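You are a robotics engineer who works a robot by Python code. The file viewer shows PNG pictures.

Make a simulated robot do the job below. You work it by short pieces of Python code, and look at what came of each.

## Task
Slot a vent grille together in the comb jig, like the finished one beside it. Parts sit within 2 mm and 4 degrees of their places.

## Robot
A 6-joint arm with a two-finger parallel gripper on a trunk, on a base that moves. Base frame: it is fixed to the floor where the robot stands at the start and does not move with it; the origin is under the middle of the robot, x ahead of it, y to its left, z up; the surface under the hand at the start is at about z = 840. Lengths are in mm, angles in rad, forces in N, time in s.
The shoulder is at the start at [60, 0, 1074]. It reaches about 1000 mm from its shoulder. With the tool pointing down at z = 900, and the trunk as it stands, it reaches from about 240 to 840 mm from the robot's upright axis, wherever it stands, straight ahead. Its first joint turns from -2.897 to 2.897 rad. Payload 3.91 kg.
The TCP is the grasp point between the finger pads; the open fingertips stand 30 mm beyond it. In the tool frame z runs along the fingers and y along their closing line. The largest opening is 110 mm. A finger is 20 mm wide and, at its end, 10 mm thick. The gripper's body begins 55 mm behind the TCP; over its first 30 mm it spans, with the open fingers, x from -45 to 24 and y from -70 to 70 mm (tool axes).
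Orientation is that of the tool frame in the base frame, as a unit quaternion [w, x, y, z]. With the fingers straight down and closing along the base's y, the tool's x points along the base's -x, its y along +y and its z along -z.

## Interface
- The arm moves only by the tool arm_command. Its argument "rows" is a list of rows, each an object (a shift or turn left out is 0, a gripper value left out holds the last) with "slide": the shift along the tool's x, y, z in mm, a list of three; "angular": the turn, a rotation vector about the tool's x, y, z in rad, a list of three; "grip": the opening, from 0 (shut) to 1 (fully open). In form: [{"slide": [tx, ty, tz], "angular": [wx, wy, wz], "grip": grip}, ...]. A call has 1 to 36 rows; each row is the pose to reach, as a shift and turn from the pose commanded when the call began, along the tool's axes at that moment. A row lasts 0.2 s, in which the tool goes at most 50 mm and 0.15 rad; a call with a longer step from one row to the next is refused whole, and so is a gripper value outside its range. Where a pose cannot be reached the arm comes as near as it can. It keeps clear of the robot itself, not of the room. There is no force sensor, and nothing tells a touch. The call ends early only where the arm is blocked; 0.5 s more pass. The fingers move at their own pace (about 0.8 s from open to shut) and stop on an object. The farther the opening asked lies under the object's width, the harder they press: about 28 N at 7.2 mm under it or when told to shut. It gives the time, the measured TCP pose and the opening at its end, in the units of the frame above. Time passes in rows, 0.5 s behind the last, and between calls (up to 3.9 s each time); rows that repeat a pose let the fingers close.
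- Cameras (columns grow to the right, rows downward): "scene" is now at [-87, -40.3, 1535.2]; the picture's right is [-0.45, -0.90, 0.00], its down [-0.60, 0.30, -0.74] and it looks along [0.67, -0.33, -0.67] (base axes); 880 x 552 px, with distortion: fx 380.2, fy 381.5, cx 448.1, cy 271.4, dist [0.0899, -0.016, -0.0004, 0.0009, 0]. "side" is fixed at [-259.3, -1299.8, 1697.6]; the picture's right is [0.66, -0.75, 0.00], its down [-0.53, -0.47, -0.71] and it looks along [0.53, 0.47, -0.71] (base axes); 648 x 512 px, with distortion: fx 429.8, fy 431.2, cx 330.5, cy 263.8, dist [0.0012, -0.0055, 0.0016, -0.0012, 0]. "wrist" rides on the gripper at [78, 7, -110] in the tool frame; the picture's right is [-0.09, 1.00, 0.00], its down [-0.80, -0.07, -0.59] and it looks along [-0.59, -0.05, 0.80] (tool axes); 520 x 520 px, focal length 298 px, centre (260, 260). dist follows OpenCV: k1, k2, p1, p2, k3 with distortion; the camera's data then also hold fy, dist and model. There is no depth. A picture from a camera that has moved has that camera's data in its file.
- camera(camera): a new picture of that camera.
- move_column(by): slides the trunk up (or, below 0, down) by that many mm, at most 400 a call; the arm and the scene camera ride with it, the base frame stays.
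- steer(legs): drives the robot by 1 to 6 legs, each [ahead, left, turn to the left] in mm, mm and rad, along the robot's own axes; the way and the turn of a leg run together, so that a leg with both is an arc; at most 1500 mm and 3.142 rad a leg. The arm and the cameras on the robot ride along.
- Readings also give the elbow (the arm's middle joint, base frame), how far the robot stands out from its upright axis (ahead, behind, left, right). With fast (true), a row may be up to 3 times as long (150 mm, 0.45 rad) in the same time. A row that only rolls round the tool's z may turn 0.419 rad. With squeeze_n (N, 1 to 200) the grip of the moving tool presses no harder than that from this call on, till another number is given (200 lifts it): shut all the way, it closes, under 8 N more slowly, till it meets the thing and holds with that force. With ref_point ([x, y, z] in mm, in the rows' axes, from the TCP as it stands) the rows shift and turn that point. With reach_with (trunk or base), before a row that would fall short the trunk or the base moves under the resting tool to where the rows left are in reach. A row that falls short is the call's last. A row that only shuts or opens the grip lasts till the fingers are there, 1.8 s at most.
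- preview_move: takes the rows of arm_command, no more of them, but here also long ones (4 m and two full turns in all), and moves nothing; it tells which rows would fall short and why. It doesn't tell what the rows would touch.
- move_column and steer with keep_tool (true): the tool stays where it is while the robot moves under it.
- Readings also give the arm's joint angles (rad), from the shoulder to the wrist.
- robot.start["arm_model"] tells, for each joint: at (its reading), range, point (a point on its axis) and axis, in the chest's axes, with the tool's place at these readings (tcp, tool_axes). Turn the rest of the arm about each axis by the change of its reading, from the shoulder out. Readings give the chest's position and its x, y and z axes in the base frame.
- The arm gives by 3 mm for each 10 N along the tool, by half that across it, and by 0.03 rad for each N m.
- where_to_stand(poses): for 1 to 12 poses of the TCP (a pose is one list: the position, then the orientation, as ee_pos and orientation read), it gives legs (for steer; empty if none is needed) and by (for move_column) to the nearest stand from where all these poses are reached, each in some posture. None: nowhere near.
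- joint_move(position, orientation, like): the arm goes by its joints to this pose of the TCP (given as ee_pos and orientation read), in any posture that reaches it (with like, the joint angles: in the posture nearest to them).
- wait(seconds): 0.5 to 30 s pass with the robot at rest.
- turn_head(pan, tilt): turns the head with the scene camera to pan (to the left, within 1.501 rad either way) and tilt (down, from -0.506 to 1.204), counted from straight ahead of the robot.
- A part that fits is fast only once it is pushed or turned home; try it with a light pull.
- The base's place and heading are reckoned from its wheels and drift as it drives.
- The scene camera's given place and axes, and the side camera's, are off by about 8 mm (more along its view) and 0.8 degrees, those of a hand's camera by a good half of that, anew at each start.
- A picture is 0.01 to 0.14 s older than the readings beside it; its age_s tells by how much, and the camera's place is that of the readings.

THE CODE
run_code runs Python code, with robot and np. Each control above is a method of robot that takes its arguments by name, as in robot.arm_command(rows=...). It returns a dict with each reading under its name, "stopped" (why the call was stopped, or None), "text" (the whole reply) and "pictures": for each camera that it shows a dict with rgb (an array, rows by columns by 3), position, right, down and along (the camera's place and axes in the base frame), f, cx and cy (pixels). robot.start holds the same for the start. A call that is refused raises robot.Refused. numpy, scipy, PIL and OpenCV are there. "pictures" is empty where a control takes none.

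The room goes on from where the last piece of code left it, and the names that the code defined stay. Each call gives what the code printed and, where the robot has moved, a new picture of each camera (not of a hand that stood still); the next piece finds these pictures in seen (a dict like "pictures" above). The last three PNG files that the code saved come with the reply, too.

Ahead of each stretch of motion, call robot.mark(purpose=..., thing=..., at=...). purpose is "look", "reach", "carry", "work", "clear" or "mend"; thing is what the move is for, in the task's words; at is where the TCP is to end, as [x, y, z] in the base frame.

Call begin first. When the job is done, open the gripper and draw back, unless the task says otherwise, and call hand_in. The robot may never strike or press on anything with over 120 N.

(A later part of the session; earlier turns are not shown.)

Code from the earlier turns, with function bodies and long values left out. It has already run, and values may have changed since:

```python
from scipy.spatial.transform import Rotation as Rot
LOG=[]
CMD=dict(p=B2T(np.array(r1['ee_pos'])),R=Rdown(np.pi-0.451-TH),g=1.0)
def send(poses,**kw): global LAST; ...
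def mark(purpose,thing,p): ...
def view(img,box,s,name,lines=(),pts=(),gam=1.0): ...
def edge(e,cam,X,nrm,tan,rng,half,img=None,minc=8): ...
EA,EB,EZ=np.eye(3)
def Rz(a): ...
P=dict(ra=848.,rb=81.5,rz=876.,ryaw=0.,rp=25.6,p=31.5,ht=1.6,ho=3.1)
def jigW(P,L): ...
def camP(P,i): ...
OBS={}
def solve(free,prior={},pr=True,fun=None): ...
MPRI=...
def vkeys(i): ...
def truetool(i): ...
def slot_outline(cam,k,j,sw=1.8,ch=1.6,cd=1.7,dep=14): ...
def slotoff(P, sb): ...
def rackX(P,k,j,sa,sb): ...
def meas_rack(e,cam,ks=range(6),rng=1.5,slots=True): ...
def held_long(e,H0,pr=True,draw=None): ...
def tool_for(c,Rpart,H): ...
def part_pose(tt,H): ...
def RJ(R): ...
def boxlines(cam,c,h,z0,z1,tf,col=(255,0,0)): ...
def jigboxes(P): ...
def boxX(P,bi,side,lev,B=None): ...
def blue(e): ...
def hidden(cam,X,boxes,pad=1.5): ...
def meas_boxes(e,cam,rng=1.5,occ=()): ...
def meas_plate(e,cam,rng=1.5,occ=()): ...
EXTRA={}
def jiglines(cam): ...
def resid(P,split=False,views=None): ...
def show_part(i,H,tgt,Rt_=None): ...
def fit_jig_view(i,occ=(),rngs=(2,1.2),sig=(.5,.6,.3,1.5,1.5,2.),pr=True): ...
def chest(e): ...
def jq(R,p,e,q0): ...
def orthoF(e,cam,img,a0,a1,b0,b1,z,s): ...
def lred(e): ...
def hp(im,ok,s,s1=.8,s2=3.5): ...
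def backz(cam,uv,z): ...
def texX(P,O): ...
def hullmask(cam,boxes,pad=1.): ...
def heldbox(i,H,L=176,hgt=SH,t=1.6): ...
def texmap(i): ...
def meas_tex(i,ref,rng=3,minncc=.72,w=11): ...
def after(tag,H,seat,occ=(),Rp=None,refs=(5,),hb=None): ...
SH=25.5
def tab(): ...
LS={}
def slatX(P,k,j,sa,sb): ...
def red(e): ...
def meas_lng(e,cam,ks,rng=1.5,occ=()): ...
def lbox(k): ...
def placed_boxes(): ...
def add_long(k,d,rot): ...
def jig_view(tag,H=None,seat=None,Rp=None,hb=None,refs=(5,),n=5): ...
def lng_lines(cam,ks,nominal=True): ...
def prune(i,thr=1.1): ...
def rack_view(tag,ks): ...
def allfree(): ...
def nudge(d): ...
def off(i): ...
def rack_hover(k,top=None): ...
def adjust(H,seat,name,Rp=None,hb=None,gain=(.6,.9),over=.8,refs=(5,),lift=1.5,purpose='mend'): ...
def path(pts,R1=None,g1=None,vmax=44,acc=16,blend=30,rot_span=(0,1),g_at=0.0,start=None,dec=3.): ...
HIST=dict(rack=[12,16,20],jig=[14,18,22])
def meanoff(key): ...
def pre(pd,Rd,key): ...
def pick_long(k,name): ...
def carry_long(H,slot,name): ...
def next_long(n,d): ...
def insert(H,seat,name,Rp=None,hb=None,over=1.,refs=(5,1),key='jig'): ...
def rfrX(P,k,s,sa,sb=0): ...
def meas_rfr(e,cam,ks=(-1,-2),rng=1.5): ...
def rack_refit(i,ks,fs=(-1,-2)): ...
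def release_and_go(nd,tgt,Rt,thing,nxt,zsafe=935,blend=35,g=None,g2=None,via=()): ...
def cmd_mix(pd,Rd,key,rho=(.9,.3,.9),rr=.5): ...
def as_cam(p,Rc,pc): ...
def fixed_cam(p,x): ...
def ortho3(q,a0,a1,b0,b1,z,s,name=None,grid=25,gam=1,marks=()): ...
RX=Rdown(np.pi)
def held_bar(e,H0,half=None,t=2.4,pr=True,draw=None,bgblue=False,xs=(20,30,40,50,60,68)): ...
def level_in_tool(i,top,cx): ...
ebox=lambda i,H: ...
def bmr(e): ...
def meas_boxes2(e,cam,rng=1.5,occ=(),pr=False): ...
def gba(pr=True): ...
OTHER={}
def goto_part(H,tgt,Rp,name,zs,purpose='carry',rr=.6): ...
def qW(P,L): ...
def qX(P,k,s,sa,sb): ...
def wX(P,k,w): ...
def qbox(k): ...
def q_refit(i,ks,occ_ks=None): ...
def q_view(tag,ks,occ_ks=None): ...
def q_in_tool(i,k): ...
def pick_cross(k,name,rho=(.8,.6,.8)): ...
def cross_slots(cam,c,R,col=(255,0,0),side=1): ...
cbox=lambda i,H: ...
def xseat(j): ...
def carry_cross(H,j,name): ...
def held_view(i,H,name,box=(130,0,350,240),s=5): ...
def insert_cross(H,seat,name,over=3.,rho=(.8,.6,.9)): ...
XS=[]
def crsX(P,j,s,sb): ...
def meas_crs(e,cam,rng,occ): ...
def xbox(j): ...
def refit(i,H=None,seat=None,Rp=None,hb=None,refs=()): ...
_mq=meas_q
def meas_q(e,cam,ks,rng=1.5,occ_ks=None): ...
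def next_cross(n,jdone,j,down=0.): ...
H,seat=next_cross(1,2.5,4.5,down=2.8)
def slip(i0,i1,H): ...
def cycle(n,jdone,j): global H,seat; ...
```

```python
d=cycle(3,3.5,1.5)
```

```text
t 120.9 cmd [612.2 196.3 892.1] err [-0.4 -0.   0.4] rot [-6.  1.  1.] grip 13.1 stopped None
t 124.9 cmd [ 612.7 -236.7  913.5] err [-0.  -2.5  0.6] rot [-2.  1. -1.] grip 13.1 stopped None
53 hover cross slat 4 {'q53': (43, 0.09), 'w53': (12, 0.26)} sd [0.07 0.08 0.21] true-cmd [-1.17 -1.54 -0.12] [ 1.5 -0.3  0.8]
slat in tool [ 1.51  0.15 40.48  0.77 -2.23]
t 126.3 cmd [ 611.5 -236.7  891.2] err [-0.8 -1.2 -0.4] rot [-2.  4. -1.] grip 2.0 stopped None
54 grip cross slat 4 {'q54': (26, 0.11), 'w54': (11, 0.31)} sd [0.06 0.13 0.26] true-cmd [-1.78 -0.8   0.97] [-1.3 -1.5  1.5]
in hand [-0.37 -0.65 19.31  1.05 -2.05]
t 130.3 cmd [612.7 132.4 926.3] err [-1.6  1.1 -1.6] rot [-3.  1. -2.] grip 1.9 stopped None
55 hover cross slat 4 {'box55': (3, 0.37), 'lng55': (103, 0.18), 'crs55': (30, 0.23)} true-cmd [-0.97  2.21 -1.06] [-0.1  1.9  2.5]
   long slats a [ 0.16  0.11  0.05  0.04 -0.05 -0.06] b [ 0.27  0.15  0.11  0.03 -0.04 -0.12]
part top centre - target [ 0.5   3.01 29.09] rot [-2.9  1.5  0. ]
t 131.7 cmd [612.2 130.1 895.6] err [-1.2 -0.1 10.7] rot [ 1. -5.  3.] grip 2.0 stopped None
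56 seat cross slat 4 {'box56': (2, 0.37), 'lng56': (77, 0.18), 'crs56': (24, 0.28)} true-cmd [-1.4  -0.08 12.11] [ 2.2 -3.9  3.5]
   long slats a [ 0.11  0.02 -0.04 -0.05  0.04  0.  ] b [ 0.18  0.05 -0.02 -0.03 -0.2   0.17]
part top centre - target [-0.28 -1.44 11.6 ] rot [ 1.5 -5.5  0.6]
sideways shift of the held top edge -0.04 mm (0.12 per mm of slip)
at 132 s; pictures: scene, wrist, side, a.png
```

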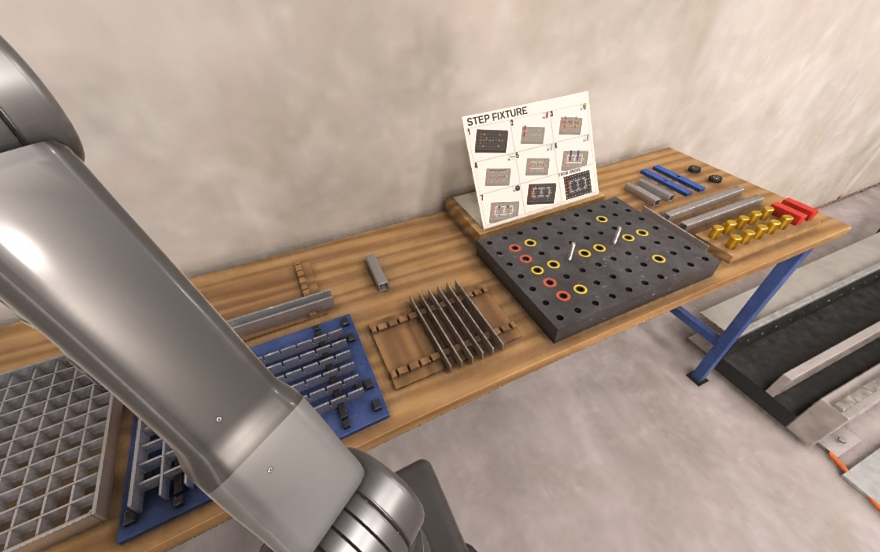

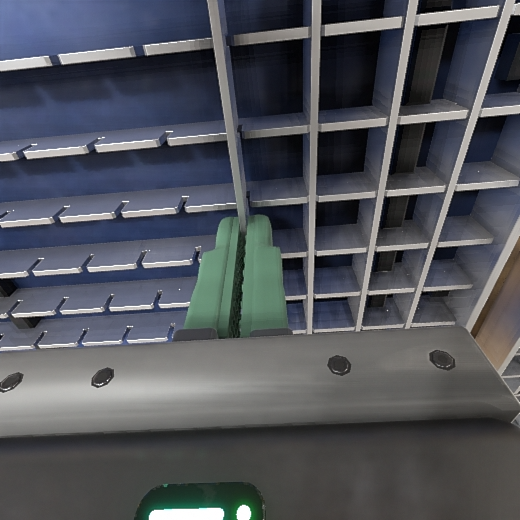

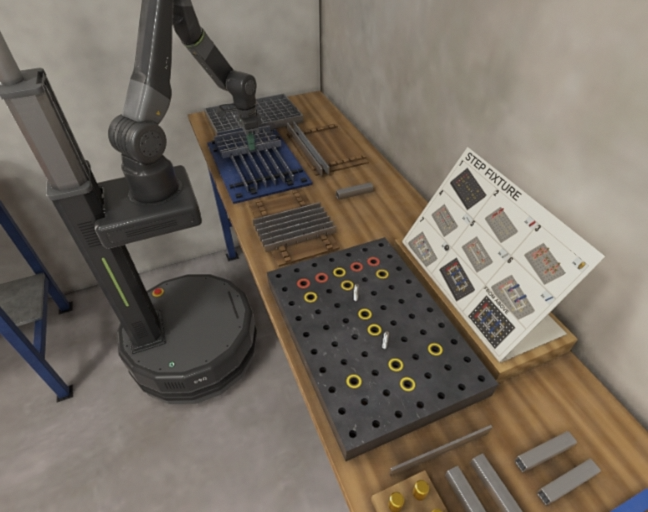

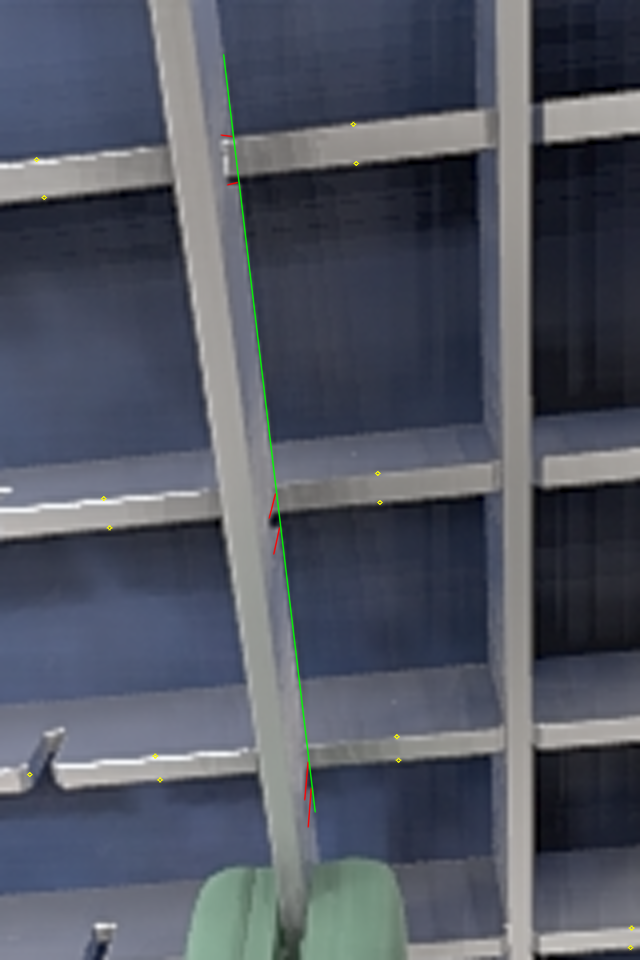

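```python
seat=xseat(1.5); c,R=part_pose(truetool(56),H); d=c-seat; print(d)
p1=CMD['p']+[0,0,16.5]; R1=CMD['R']; p2=p1+[0,-d[1]+.1,0]
mark('mend','cross slat 4',p2)
send([(p1-[0,0,7],R1,None),(p1,R1,None),(p2,R1,None)])
i=jig_view('half X4',H,seat,RJ(RX),cbox,refs=()); slip(55,i,H)
```

```text
[-0.27502318 -1.34151518 11.60184211]
t 132.6 cmd [612.2 131.5 912.1] err [-0.9 -1.5  1.2] rot [-3.  1. -2.] grip 1.8 stopped None
57 half X4 {'box57': (3, 0.42), 'lng57': (73, 0.18), 'crs57': (30, 0.21)} true-cmd [-1.09 -1.54  1.23] [-0.2  1.5  2.7]
   long slats a [ 0.18  0.14  0.06 -0.01 -0.04  0.  ] b [ 0.3   0.12  0.04  0.02 -0.18 -0.09]
part top centre - target [-0.07 -1.4  17.22] rot [-1.  -0.2 -0.2]
sideways shift of the held top edge -0.20 mm (0.12 per mm of slip)
at 133 s; pictures: scene, wrist, side
```

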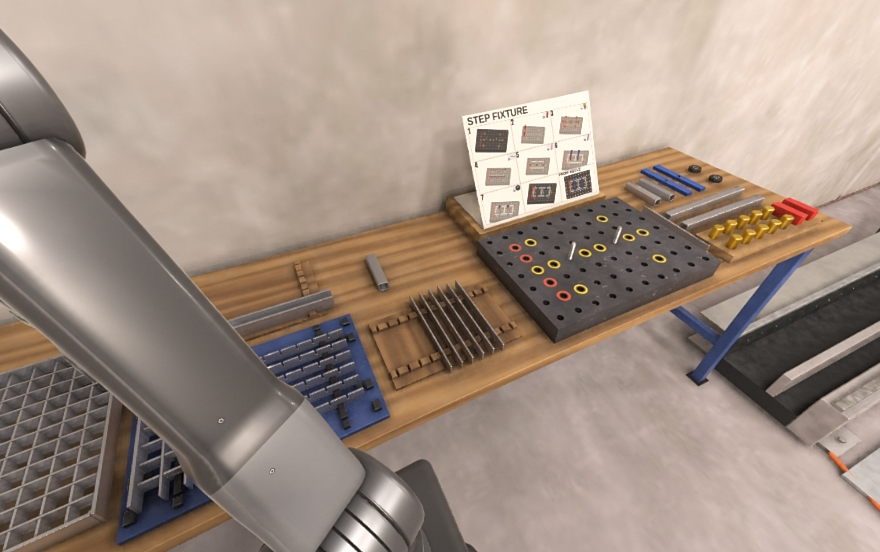

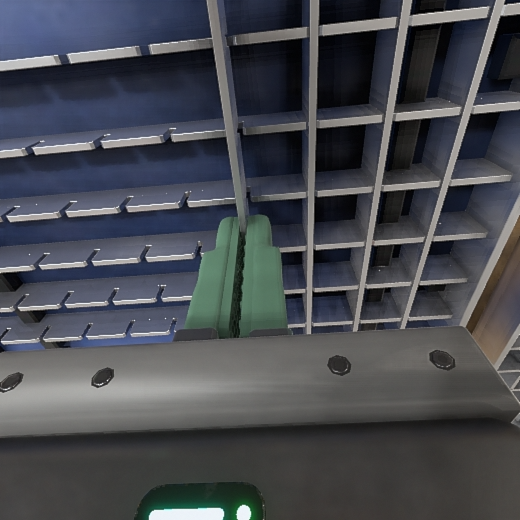

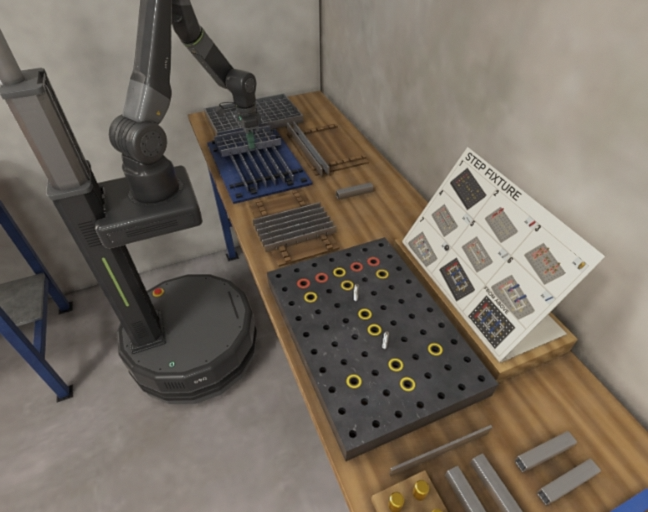

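```python
p2=CMD['p']+[0,1.2,-17.2]; R1=CMD['R']
mark('mend','cross slat 4',p2)
send([(p2+[0,0,z],R1,None) for z in(16.5,14,10,5,0,-2.5)])
i=jig_view('seat2 X4',H,seat,RJ(RX),cbox,refs=()); slip(55,i,H)
view(LOG[i]['pic']['f32'],(130,0,400,240),4,'a.png',gam=.7);
```

```text
t 134.0 cmd [612.2 132.7 892.4] err [-0.2 -1.5  2.6] rot [-2. -1.  5.] grip 1.8 stopped None
58 seat2 X4 {'box58': (1, 1.48), 'lng58': (66, 0.18), 'crs58': (22, 0.22)} true-cmd [-0.96 -1.59  2.78] [ 3.6 -1.   4.3]
   long slats a [0.16 0.07 0.   0.   0.09 0.  ] b [ 0.04 -0.06 -0.13 -0.1  -0.15  0.17]
part top centre - target [ 0.11 -0.18 -0.93] rot [ 2.9 -2.6  1.4]
sideways shift of the held top edge -0.18 mm (0.12 per mm of slip)
at 134 s; pictures: scene, wrist, side, a.png
```

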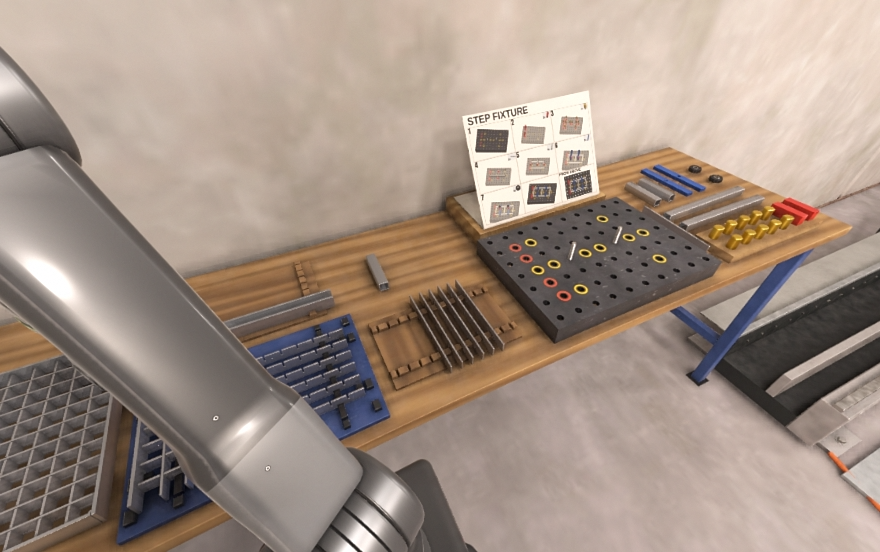

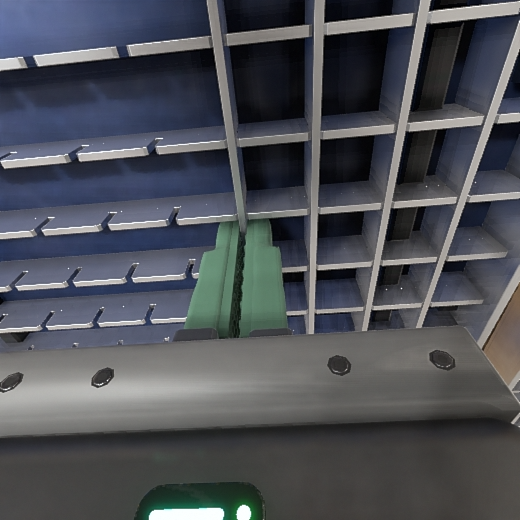

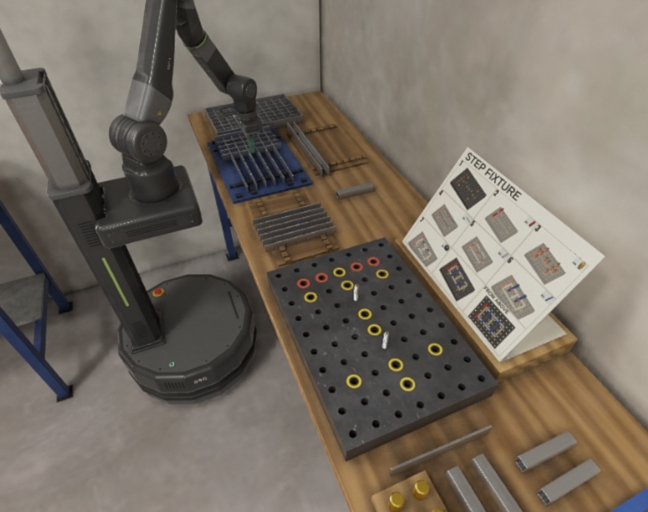

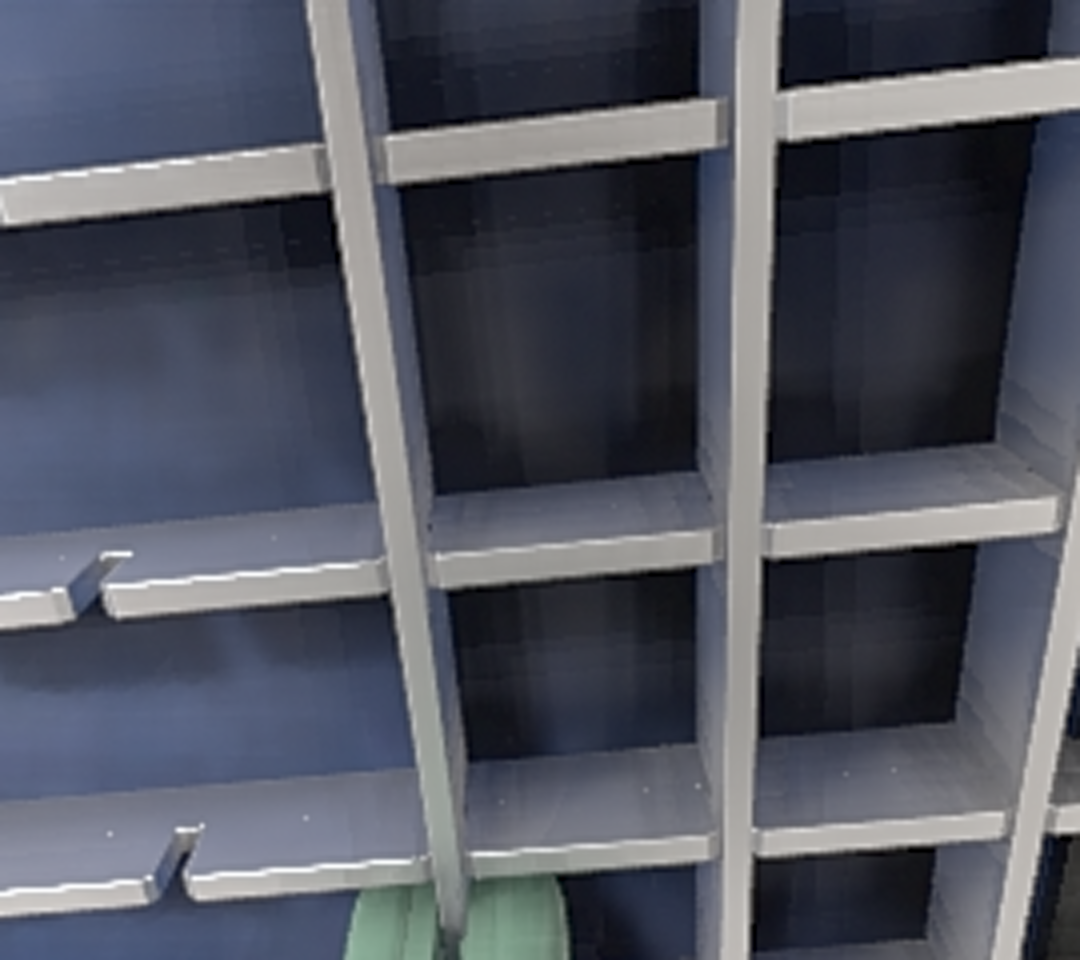

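```python
def insert_cross(H,seat,name,over=1.5):
    i=len(LOG)-1; c,R=part_pose(truetool(i),H); d=c-seat
    pd,Rd=tool_for(seat,RJ(RX),H); big=np.abs(d[:2]).max()>1.2
    pc_,Rc_=cmd_mix(pd,Rd,'x',(.7,.1,.9) if big else (.8,.7,.9)); h=CMD['p'][2]-pc_[2]
    mark('work',name,pc_); zs=(h-3,20,13,7,1,-over)
    if big:
        send([(pc_+[0,0,z],Rc_,None) for z in(h-2.5,22,17)])
        i=jig_view('half '+name,H,seat,RJ(RX),cbox,refs=()); c,R=part_pose(truetool(i),H); d=c-seat
        assert np.abs(d[:2]).max()<2 and d[2]<20
        pc_=CMD['p']-d*[.85,.85,1]; zs=(d[2]-1,13,8,2,-over)
    r=send([(pc_+[0,0,z],Rc_,None) for z in zs]); assert not r['stopped']
    i=jig_view('seat '+name,H,seat,RJ(RX),cbox,refs=()); c,R=part_pose(truetool(i),H)
    return i,c-seat
def meanoff(key):
    o=[off(i) for i in HIST[key][-5:]]; return np.median([a for a,b in o],0),Rot.from_matrix([b for a,b in o]).mean().as_matrix()
def cycle(n,jdone,j):
    global H,seat
    H,seat=next_cross(n,jdone,j); i0=len(LOG)-1
    c,R=part_pose(truetool(i0),H); assert np.abs((c-seat)[:2]).max()<4 and 26<(c-seat)[2]<34
    i,d=insert_cross(H,seat,'cross slat %d'%(n+1),over=1.5); slip(i0,i,H)
    return d
d=cycle(4,1.5,0.5)
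```

```text
t 134.9 cmd [612.2 132.7 892.4] err [-0.5 -1.6  0.6] rot [-0. -1.  0.] grip 12.8 stopped None
t 138.8 cmd [ 612.4 -261.4  913.8] err [-0.2 -0.2 -0.4] rot [ 3.  1. -3.] grip 12.8 stopped None
59 hover cross slat 5 {'q59': (43, 0.09), 'w59': (14, 0.22)} sd [0.07 0.08 0.21] true-cmd [-2.55  0.32 -0.45] [6.  1.  1.3]
slat in tool [-0.23 -2.14 40.47  1.12 -0.37]
t 140.4 cmd [ 612.6 -262.7  891.5] err [-1.9 -1.2  0.7] rot [ 3.  1. -1.] grip 2.1 stopped None
60 grip cross slat 5 {'q60': (26, 0.08), 'w60': (12, 0.33)} sd [0.05 0.13 0.26] true-cmd [-2.96  0.08 -0.01] [7.4 1.7 2.6]
in hand [-0.43 -0.55 18.68  1.71  0.56]
t 144.6 cmd [612.   99.8 925.6] err [ 0.5 -1.9 -0.4] rot [-1.  4.  2.] grip 2.1 stopped None
61 hover cross slat 5 {'box61': (2, 0.76), 'lng61': (101, 0.18), 'crs61': (37, 0.38)} true-cmd [-0.34 -0.71 -0.99] [1.4 2.  3. ]
   long slats a [ 0.09  0.04 -0.01 -0.03 -0.04 -0.06] b [-0.22 -0.3  -0.37 -0.43 -0.42 -0.51]
part top centre - target [ 0.61 -0.25 29.17] rot [-0.8  1.3  0.5]
t 146.0 cmd [611.5  99.7 894.9] err [ 0.  -0.4  0.7] rot [-2.  0.  1.] grip 2.1 stopped None
62 seat cross slat 5 {'lng62': (68, 0.18), 'crs62': (25, 0.37)} true-cmd [-0.45 -0.45  2.19] [2.8 1.4 3.6]
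   long slats a [0.07 0.08 0.06 0.05 0.04 0.  ] b [-0.03 -0.05 -0.15 -0.1  -0.24 -0.08]
part top centre - target [0.03 0.21 1.61] rot [ 1.3 -0.3  0.6]
sideways shift of the held top edge 0.02 mm (0.12 per mm of slip)
at 146 s; pictures: scene, wrist, side, a.png
```

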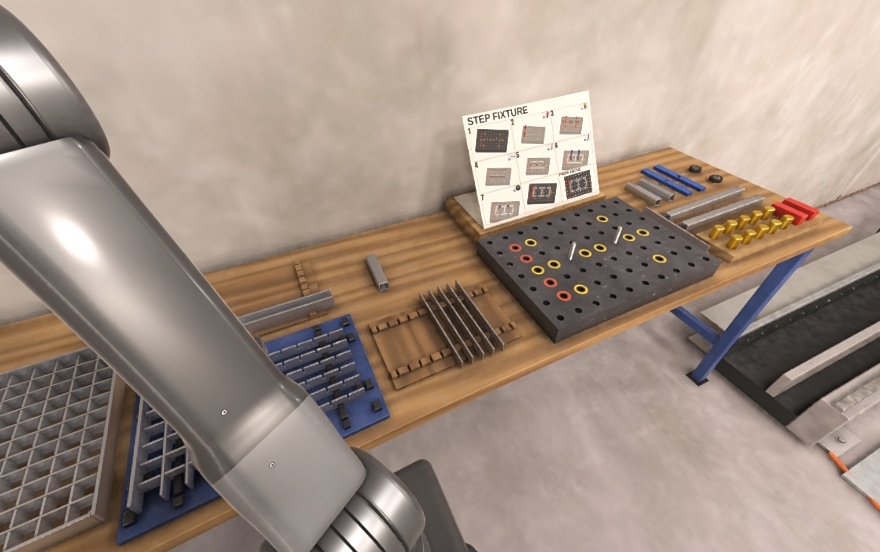

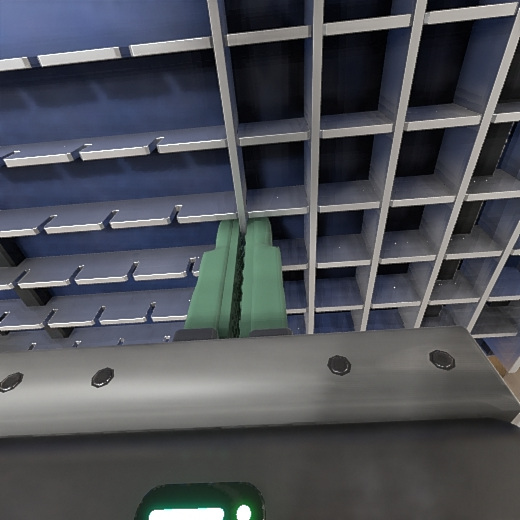

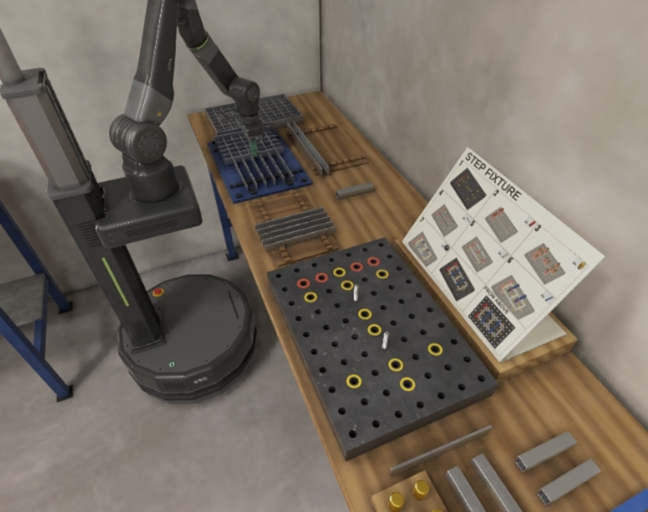

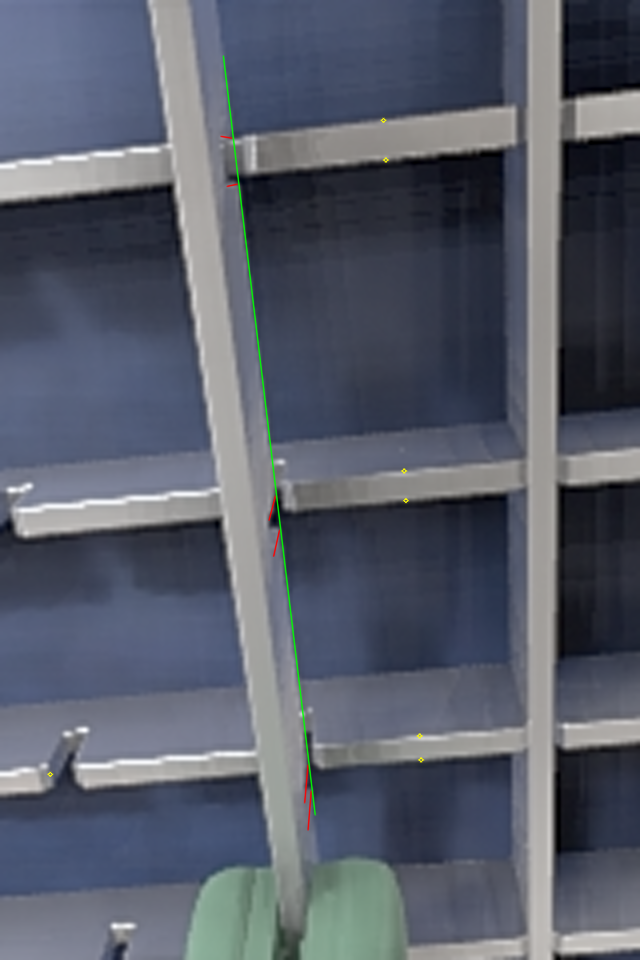

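```python
p2=CMD['p']-[0,0,3]; R1=CMD['R']
mark('work','cross slat 5',p2); send([(p2,R1,None)])
i=jig_view('press X5',H,seat,RJ(RX),cbox,refs=()); slip(61,i,H)
def xheights(i):
    """height of each placed cross slat's top over nominal, from its sideways parallax"""
    cam=camP(P,i); e=LOG[i]; out={}
    for j in XS:
        o=[]
        for s in np.arange(-96,97,32.):
            ms=[edge(e,cam,crsX(P,j,s,sb),sb*EB,EA,1.5,8,img=red(e),minc=5) for sb in(-1,1)]
            if all(ms): o.append((s,round((ms[1][2]-ms[0][2])/2,2)))
        X=crsX(P,j,0.,0); out[j]=('tan %.2f'%((X[1]-cam[1][1])/(cam[1][2]-X[2])),[float(v) for s,v in o])
    return out
for k,v in xheights(i).items(): print(k,v)
```

```text
t 146.5 cmd [611.5  99.7 891.9] err [-0.9 -1.6  3.2] rot [-1.  5.  5.] grip 2.1 stopped None
63 press X5 {'lng63': (66, 0.17), 'crs63': (25, 0.34)} true-cmd [-0.4  -0.33  3.86] [1.8 5.1 3.4]
   long slats a [0.04 0.06 0.04 0.02 0.02 0.  ] b [-0.01 -0.04 -0.17 -0.2  -0.3  -0.08]
part top centre - target [0.   0.31 0.27] rot [0.3 3.4 0.4]
sideways shift of the held top edge -0.00 mm (0.12 per mm of slip)
2.5 ('tan 0.41', [-0.08, -0.09, -0.09, -0.12])
4.5 ('tan 0.95', [0.01])
3.5 ('tan 0.68', [-0.04, -0.04, -0.07])
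1.5 ('tan 0.15', [0.23, 0.23, 0.25, 0.2])
at 147 s; pictures: scene, wrist, side
```

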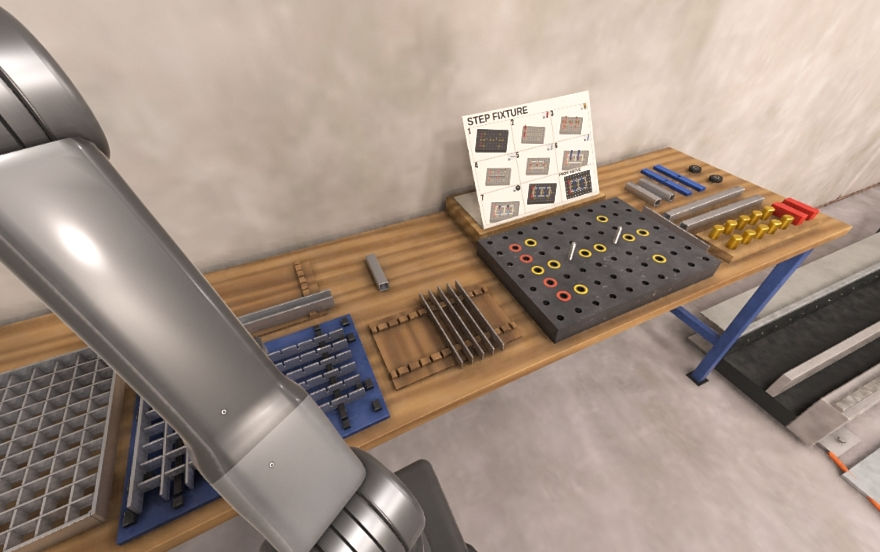

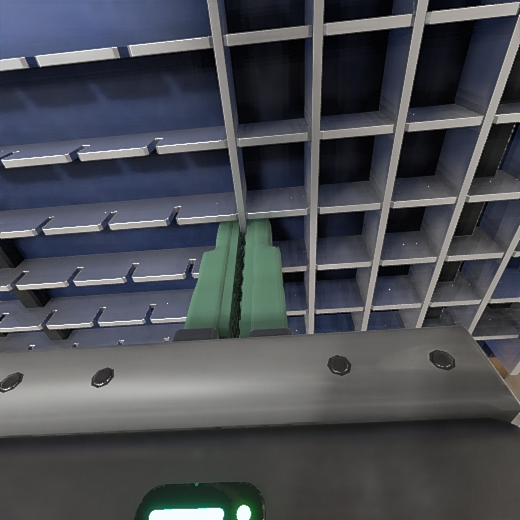

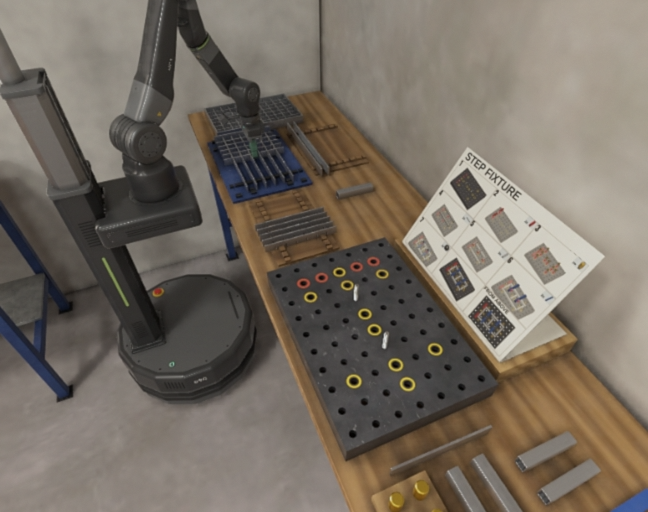

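```python
def cycle(n,jdone,j,over=3.):
    global H,seat
    H,seat=next_cross(n,jdone,j); i0=len(LOG)-1
    c,R=part_pose(truetool(i0),H); assert np.abs((c-seat)[:2]).max()<4 and 26<(c-seat)[2]<34
    i,d=insert_cross(H,seat,'cross slat %d'%(n+1),over=over); slip(i0,i,H)
    return d
d=cycle(5,0.5,-0.5)
```

```text
t 147.5 cmd [611.5  99.7 891.9] err [-1.9 -1.8  1.1] rot [-4.  6.  5.] grip 12.7 stopped None
t 151.2 cmd [ 612.3 -286.5  914. ] err [-0.7 -2.  -1.2] rot [1. 7. 3.] grip 12.7 stopped None
64 hover cross slat 6 {'q64': (35, 0.08), 'w64': (15, 0.19)} sd [0.07 0.09 0.22] true-cmd [-1.31 -1.11 -1.31] [3.2 5.1 1.9]
slat in tool [ 1.02 -0.41 39.81  1.44  3.85]
t 152.8 cmd [ 611.4 -287.   892.2] err [-1.2 -1.6 -1.1] rot [-4.  0.  4.] grip 2.1 stopped None
65 grip cross slat 6 {'q65': (24, 0.08), 'w65': (12, 0.37)} sd [0.05 0.13 0.26] true-cmd [-2.02 -0.76 -1.28] [-1.3 -1.8  3.9]
in hand [-0.37 -0.26 18.1   2.54 -5.75]
t 156.7 cmd [611.8  67.8 925.2] err [-3.8 -1.1 -1.3] rot [-3.  0.  1.] grip 2.1 stopped None
66 hover cross slat 6 {'box66': (3, 0.53), 'plate66': (2, 1.01), 'lng66': (98, 0.19), 'crs66': (39, 0.33)} true-cmd [-3.19 -0.74 -0.84] [ 0.9 -0.2  3.4]
   long slats a [-0.05 -0.01 -0.    0.03  0.1   0.13] b [-0.43 -0.53 -0.64 -0.6  -0.68 -0.71]
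part top centre - target [-2.19 -0.28 29.4 ] rot [-0.6 -1.7  0.2]
t 157.6 cmd [613.4  67.3 912.7] err [-1.2 -1.9 -0.2] rot [-4.  1.  1.] grip 2.1 stopped None
67 half cross slat 6 {'box67': (1, 1.18), 'lng67': (79, 0.17), 'crs67': (36, 0.34)} true-cmd [-2.54 -0.51  0.68] [ 0.3 -0.1  3.6]
   long slats a [0.08 0.07 0.05 0.06 0.11 0.  ] b [-0.21 -0.27 -0.29 -0.37 -0.41 -0.41]
part top centre - target [-0.01 -0.02 18.53] rot [-0.7 -0.5  0.3]
t 158.9 cmd [613.4  67.4 891.2] err [-1.3 -1.8  2.7] rot [-4.  1.  1.] grip 2.1 stopped None
68 seat cross slat 6 {'lng68': (66, 0.18), 'crs68': (25, 0.3)} true-cmd [-2.18  0.11  3.94] [1.2 1.7 3.6]
   long slats a [0.02 0.04 0.03 0.03 0.07 0.  ] b [-0.12 -0.17 -0.25 -0.27 -0.33 -0.14]
part top centre - target [0.33 0.63 0.25] rot [0.2 1.3 0.3]
sideways shift of the held top edge 0.02 mm (0.12 per mm of slip)
at 159 s; pictures: scene, wrist, side, a.png
```

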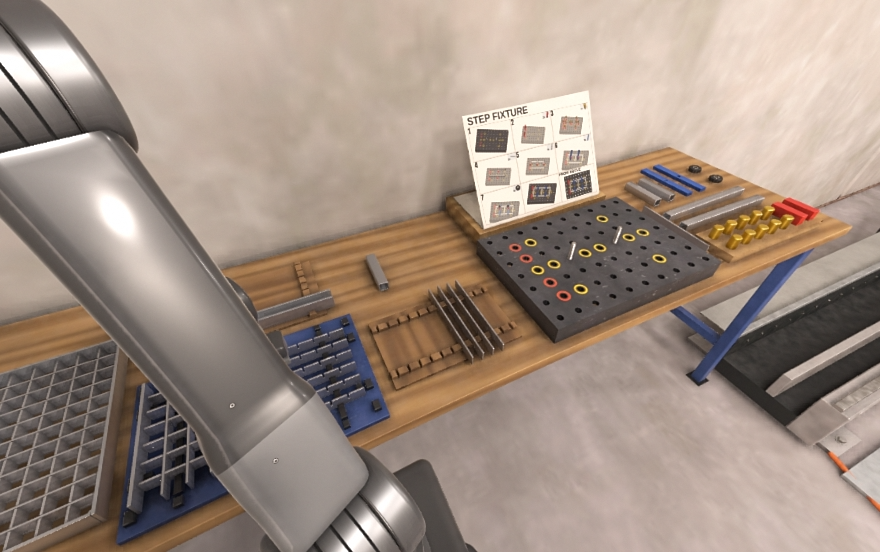

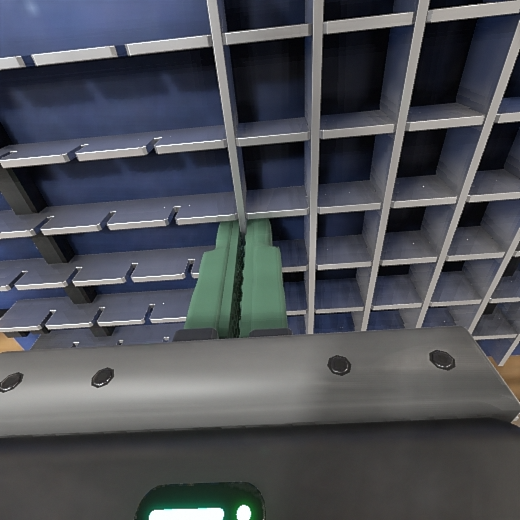

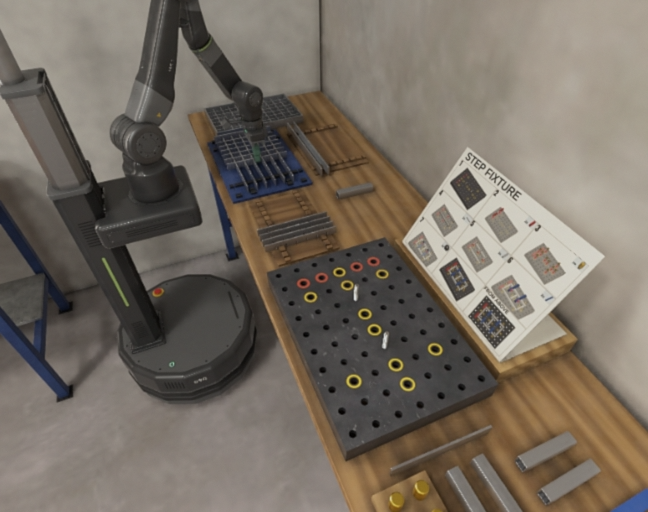

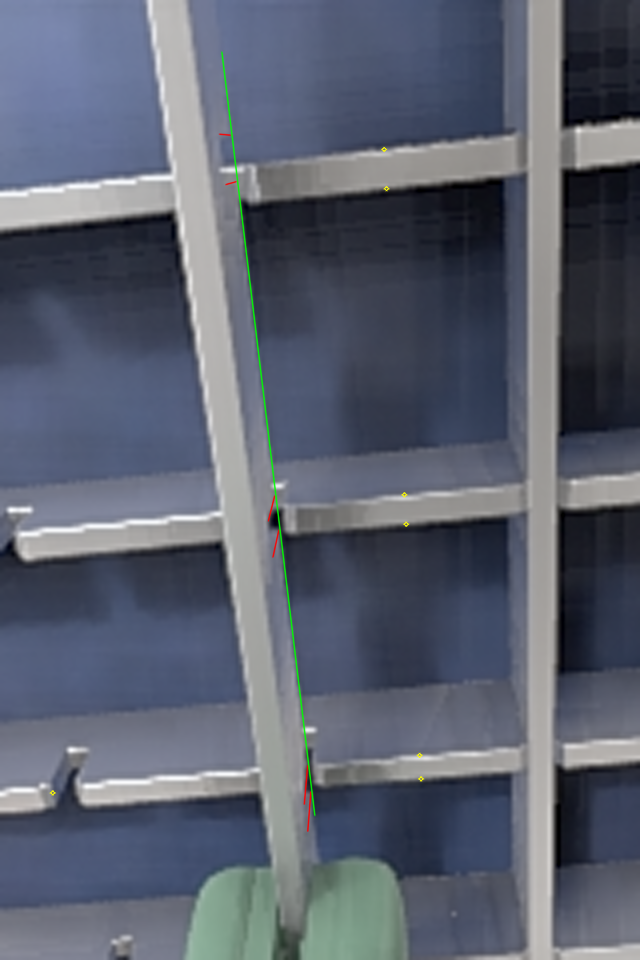

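```python
d=cycle(6,-0.5,-1.5)
```

```text
t 159.7 cmd [613.4  67.4 891.2] err [-0.8 -1.3  0.2] rot [-4.  1.  1.] grip 12.7 stopped None
t 163.6 cmd [ 612.2 -311.9  914. ] err [-1.4 -2.2 -0.9] rot [ 1. -2. -1.] grip 12.7 stopped None
69 hover cross slat 7 {'q69': (26, 0.05), 'w69': (15, 0.27)} sd [0.08 0.1  0.23] true-cmd [-2.55 -1.05 -0.25] [ 3.8 -3.3  2.3]
slat in tool [ 0.18 -0.07 40.87  1.47 -6.02]
t 165.2 cmd [ 612.3 -311.9  891.4] err [-1.3 -1.4  0.2] rot [ 2. -1.  1.] grip 1.9 stopped None
70 grip cross slat 7 {'q70': (21, 0.06), 'w70': (12, 0.22)} sd [0.05 0.14 0.28] true-cmd [-1.61 -0.46 -0.13] [ 3.7 -3.7  3.5]
in hand [ 0.98 -0.62 18.42  1.57 -2.74]
t 168.9 cmd [613.1  35.7 926.1] err [-1.3 -1.4 -0.6] rot [-2.  1.  1.] grip 1.9 stopped None
71 hover cross slat 7 {'box71': (4, 0.84), 'plate71': (2, 1.24), 'lng71': (95, 0.2), 'crs71': (40, 0.22)} true-cmd [-2.09  0.73  1.11] [1.9 1.1 3.8]
   long slats a [-0.05 -0.02 -0.01  0.03  0.1   0.14] b [-0.84 -0.9  -0.95 -1.01 -1.03 -1.04]
part top centre - target [-1.12  1.21 31.95] rot [0.8 0.1 0.6]
t 169.9 cmd [613.9  34.8 911.3] err [-2.3 -1.8 -0.4] rot [-0.  1.  1.] grip 1.9 stopped None
72 half cross slat 7 {'box72': (2, 0.52), 'lng72': (75, 0.17), 'crs72': (37, 0.35)} true-cmd [-3.28  0.49  1.28] [5.4 2.2 4.6]
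   long slats a [-0.02 -0.   -0.02  0.02  0.08  0.  ] b [ 0.09  0.03 -0.09 -0.05 -0.13 -0.18]
part top centre - target [-1.54  0.92 17.37] rot [3.9 1.1 1. ]
t 171.1 cmd [615.2  34.1 890.9] err [-2.  -2.4  4.9] rot [ 0. -0.  1.] grip 1.9 stopped None
73 seat cross slat 7 {'box73': (4, 0.33), 'plate73': (1, 0.84), 'lng73': (53, 0.22)} true-cmd [-2.23 -2.25  3.92] [ 3.4 -0.7  4.7]
   long slats a [ 0.39  0.16 -0.04 -0.16 -0.23  0.  ] b [ 1.43 -0.23 -0.8  -0.94 -0.23 -0.23]
part top centre - target [ 0.87 -2.65 -0.36] rot [ 1.9 -1.9  1.1]
sideways shift of the held top edge -0.02 mm (0.12 per mm of slip)
at 171 s; pictures: scene, wrist, side, a.png
```

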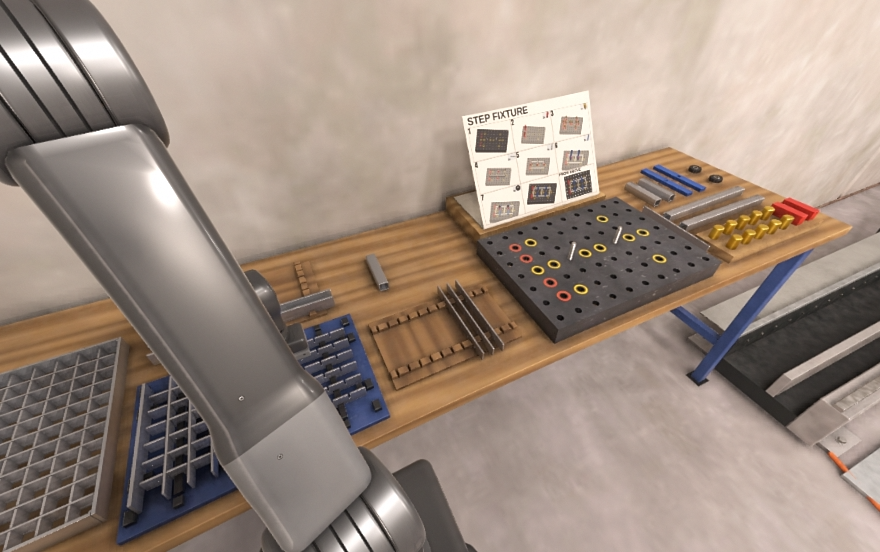

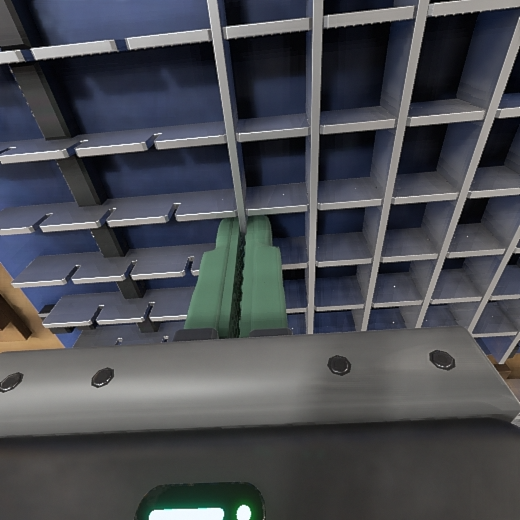

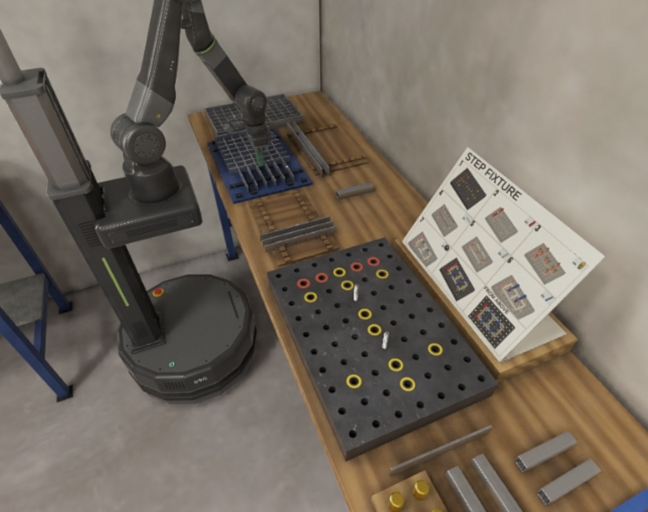

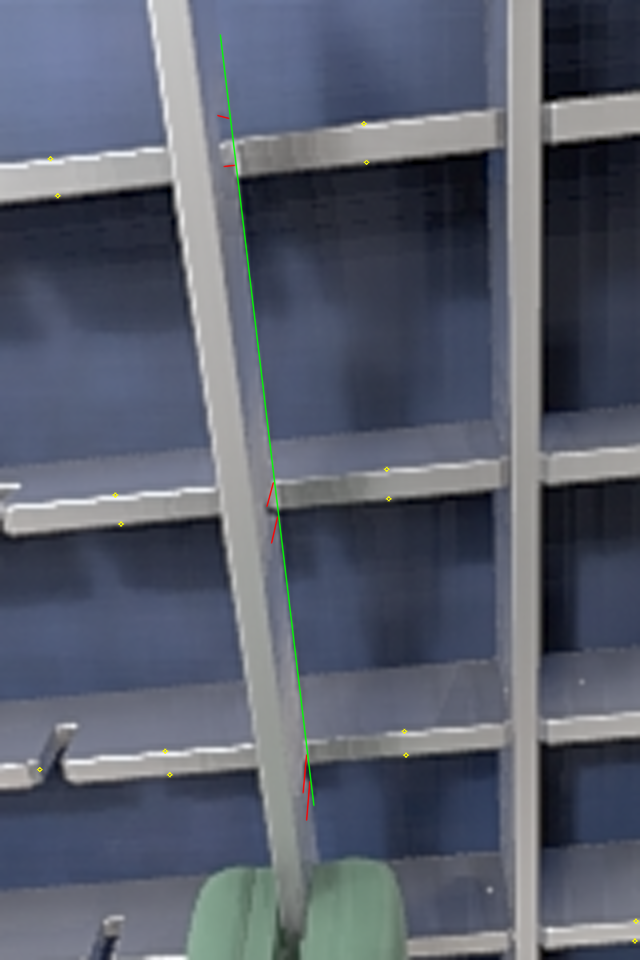

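```python
def set_lattice(b,sig=.12):
    for q in range(6): P['lb%d'%q]=b; MPRI['lb%d'%q]=(b,sig); P['la%d'%q]=0.; P['ly%d'%q]=0.; MPRI['la%d'%q]=(0,.2); MPRI['ly%d'%q]=(0,1.)
LB=0.
def refit(i,H=None,seat=None,Rp=None,hb=None,refs=(),dbg=False):
    """camera against the lattice first (lattice held at LB), then the lattice against the jig"""
    global LB
    e=LOG[i]; fun=lambda Q:resid(Q,views=[i]); set_lattice(LB)
    for k in vkeys(i): P[k]=0.; MPRI[k]=(0,MPRI[k][1])
    MPRI['v%d_1'%i]=(0,3.)
    def geo():
        held=[(hb or heldbox)(i,H)] if H is not None else []
        others=list(OTHER.values()); e['occ']=placed_boxes()+others+held+[xbox(j) for j in XS]; return held+others,camP(P,i)
    best=[]
    for db in np.arange(-4,4.1,1.):
        P['v%d_1'%i]=db; occ,cam=geo(); best.append((len(meas_crs(e,cam,.7,occ)),db))
    P['v%d_1'%i]=max(best,key=lambda t:(t[0],-abs(t[1])))[1]
    for it,rng in enumerate((2.3,1.3,.9)):
        occ,cam=geo(); L=meas_lng(e,cam,LS,rng,occ); L=L[~np.isin(L[:,1],XS)]
        if it==0: L=L[L[:,3]==0]
        OBS[i]=dict(lng=L,crs=meas_crs(e,cam,min(rng,1.5),occ)); solve(vkeys(i),MPRI,False,fun=fun)
        if it: prune(i); solve(vkeys(i),MPRI,False,fun=fun)
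    # jig against the lattice: b edges of blocks and plate
    occ,cam=geo(); OBS[i]['box']=meas_boxes2(e,cam,3.5,e['occ']); OBS[i]['plate']=meas_plate(e,cam,3.5,e['occ'])
    OBS[i]['box']=OBS[i]['box'][OBS[i]['box'][:,1]>=2]; OBS[i]['plate']=OBS[i]['plate'][OBS[i]['plate'][:,0]>=2]
    def jr(db):
        Q=dict(P); Q['v%d_1'%i]+=db; r=resid(Q,True,[i]); return np.r_[r.get('box%d'%i,[]),r.get('plate%d'%i,[])]
    r0,r1=jr(0),jr(1); sh=-r0/(r1-r0) if len(r0) else np.array([])
    if dbg: print('shifts',sh.round(1))
    note='lattice b kept'
    if len(sh)>=3:
        m=np.median(sh); ok=np.abs(sh-m)<.6
        if ok.sum()>=3: m=sh[ok].mean(); LB+=m; P['v%d_1'%i]+=m; set_lattice(LB); note='lattice b from %d of %d edges'%(ok.sum(),len(sh))
    OBS[i].pop('box'); OBS[i].pop('plate'); Rt,pt=truetool(i)
    print(i,e['tag'],{k:(len(v),round(float(np.sqrt(np.mean((v*.4)**2))),2)) for k,v in resid(P,True,[i]).items()},'true-cmd',(pt-e['cmd']['p']).round(2),(1000*Rot.from_matrix(Rt@e['cmd']['R'].T).as_rotvec()).round(1),note,round(LB,2),'v_b',round(P['v%d_1'%i],1))
    if H is not None: return show_part(i,H,seat() if callable(seat) else seat,Rp)
for i in(66,68,71,72,73): refit(i,H if i>70 else None,lambda:xseat(-1.5),RJ(RX),cbox,dbg=True)
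view(LOG[73]['pic']['f32'],(0,0,260,350),4.5,'a.png',jiglines(camP(P,73)),gam=.6);
```

```text
shifts [-1.1 -1.1 -2. ]
66 hover cross slat 6 {'lng66': (104, 0.2), 'crs66': (41, 0.4)} true-cmd [-3.13 -0.15 -0.93] [1.5 0.3 3.9] lattice b kept 0.0 v_b 2.8
shifts [-1.7]
68 seat cross slat 6 {'lng68': (66, 0.2), 'crs68': (29, 0.29)} true-cmd [-2.2   0.31  3.93] [1.6 1.9 4.2] lattice b kept 0.0 v_b 1.9
shifts [-1.3 -1.7 -1.3 -1.7 -2.3 -2.6 -2.6]
71 hover cross slat 7 {'lng71': (95, 0.19), 'crs71': (40, 0.24)} true-cmd [-2.03  0.13  0.97] [3.  1.5 4.3] lattice b from 4 of 7 edges -1.5 v_b 0.9
part top centre - target [-1.06  1.92 31.82] rot [1.9 0.5 1. ]
shifts [-0.4 -0.6 -0.3 -0.6 -1.4 -1.5]
72 half cross slat 7 {'lng72': (75, 0.19), 'crs72': (37, 0.35)} true-cmd [-3.26 -1.46  1.31] [5.4 2.4 5.3] lattice b from 4 of 6 edges -1.99 v_b -0.3
part top centre - target [-1.52  0.   17.4 ] rot [3.9 1.3 1.7]
shifts [-1.  -1.3 -0.9 -1.3 -1.9]
73 seat cross slat 7 {'lng73': (64, 0.22), 'crs73': (24, 0.17)} true-cmd [-2.59 -1.66  4.67] [4.3 1.8 4.8] lattice b from 4 of 5 edges -3.09 v_b 0.2
part top centre - target [0.48 0.1  0.38] rot [2.8 0.7 1.2]
at 171 s; pictures: a.png
```

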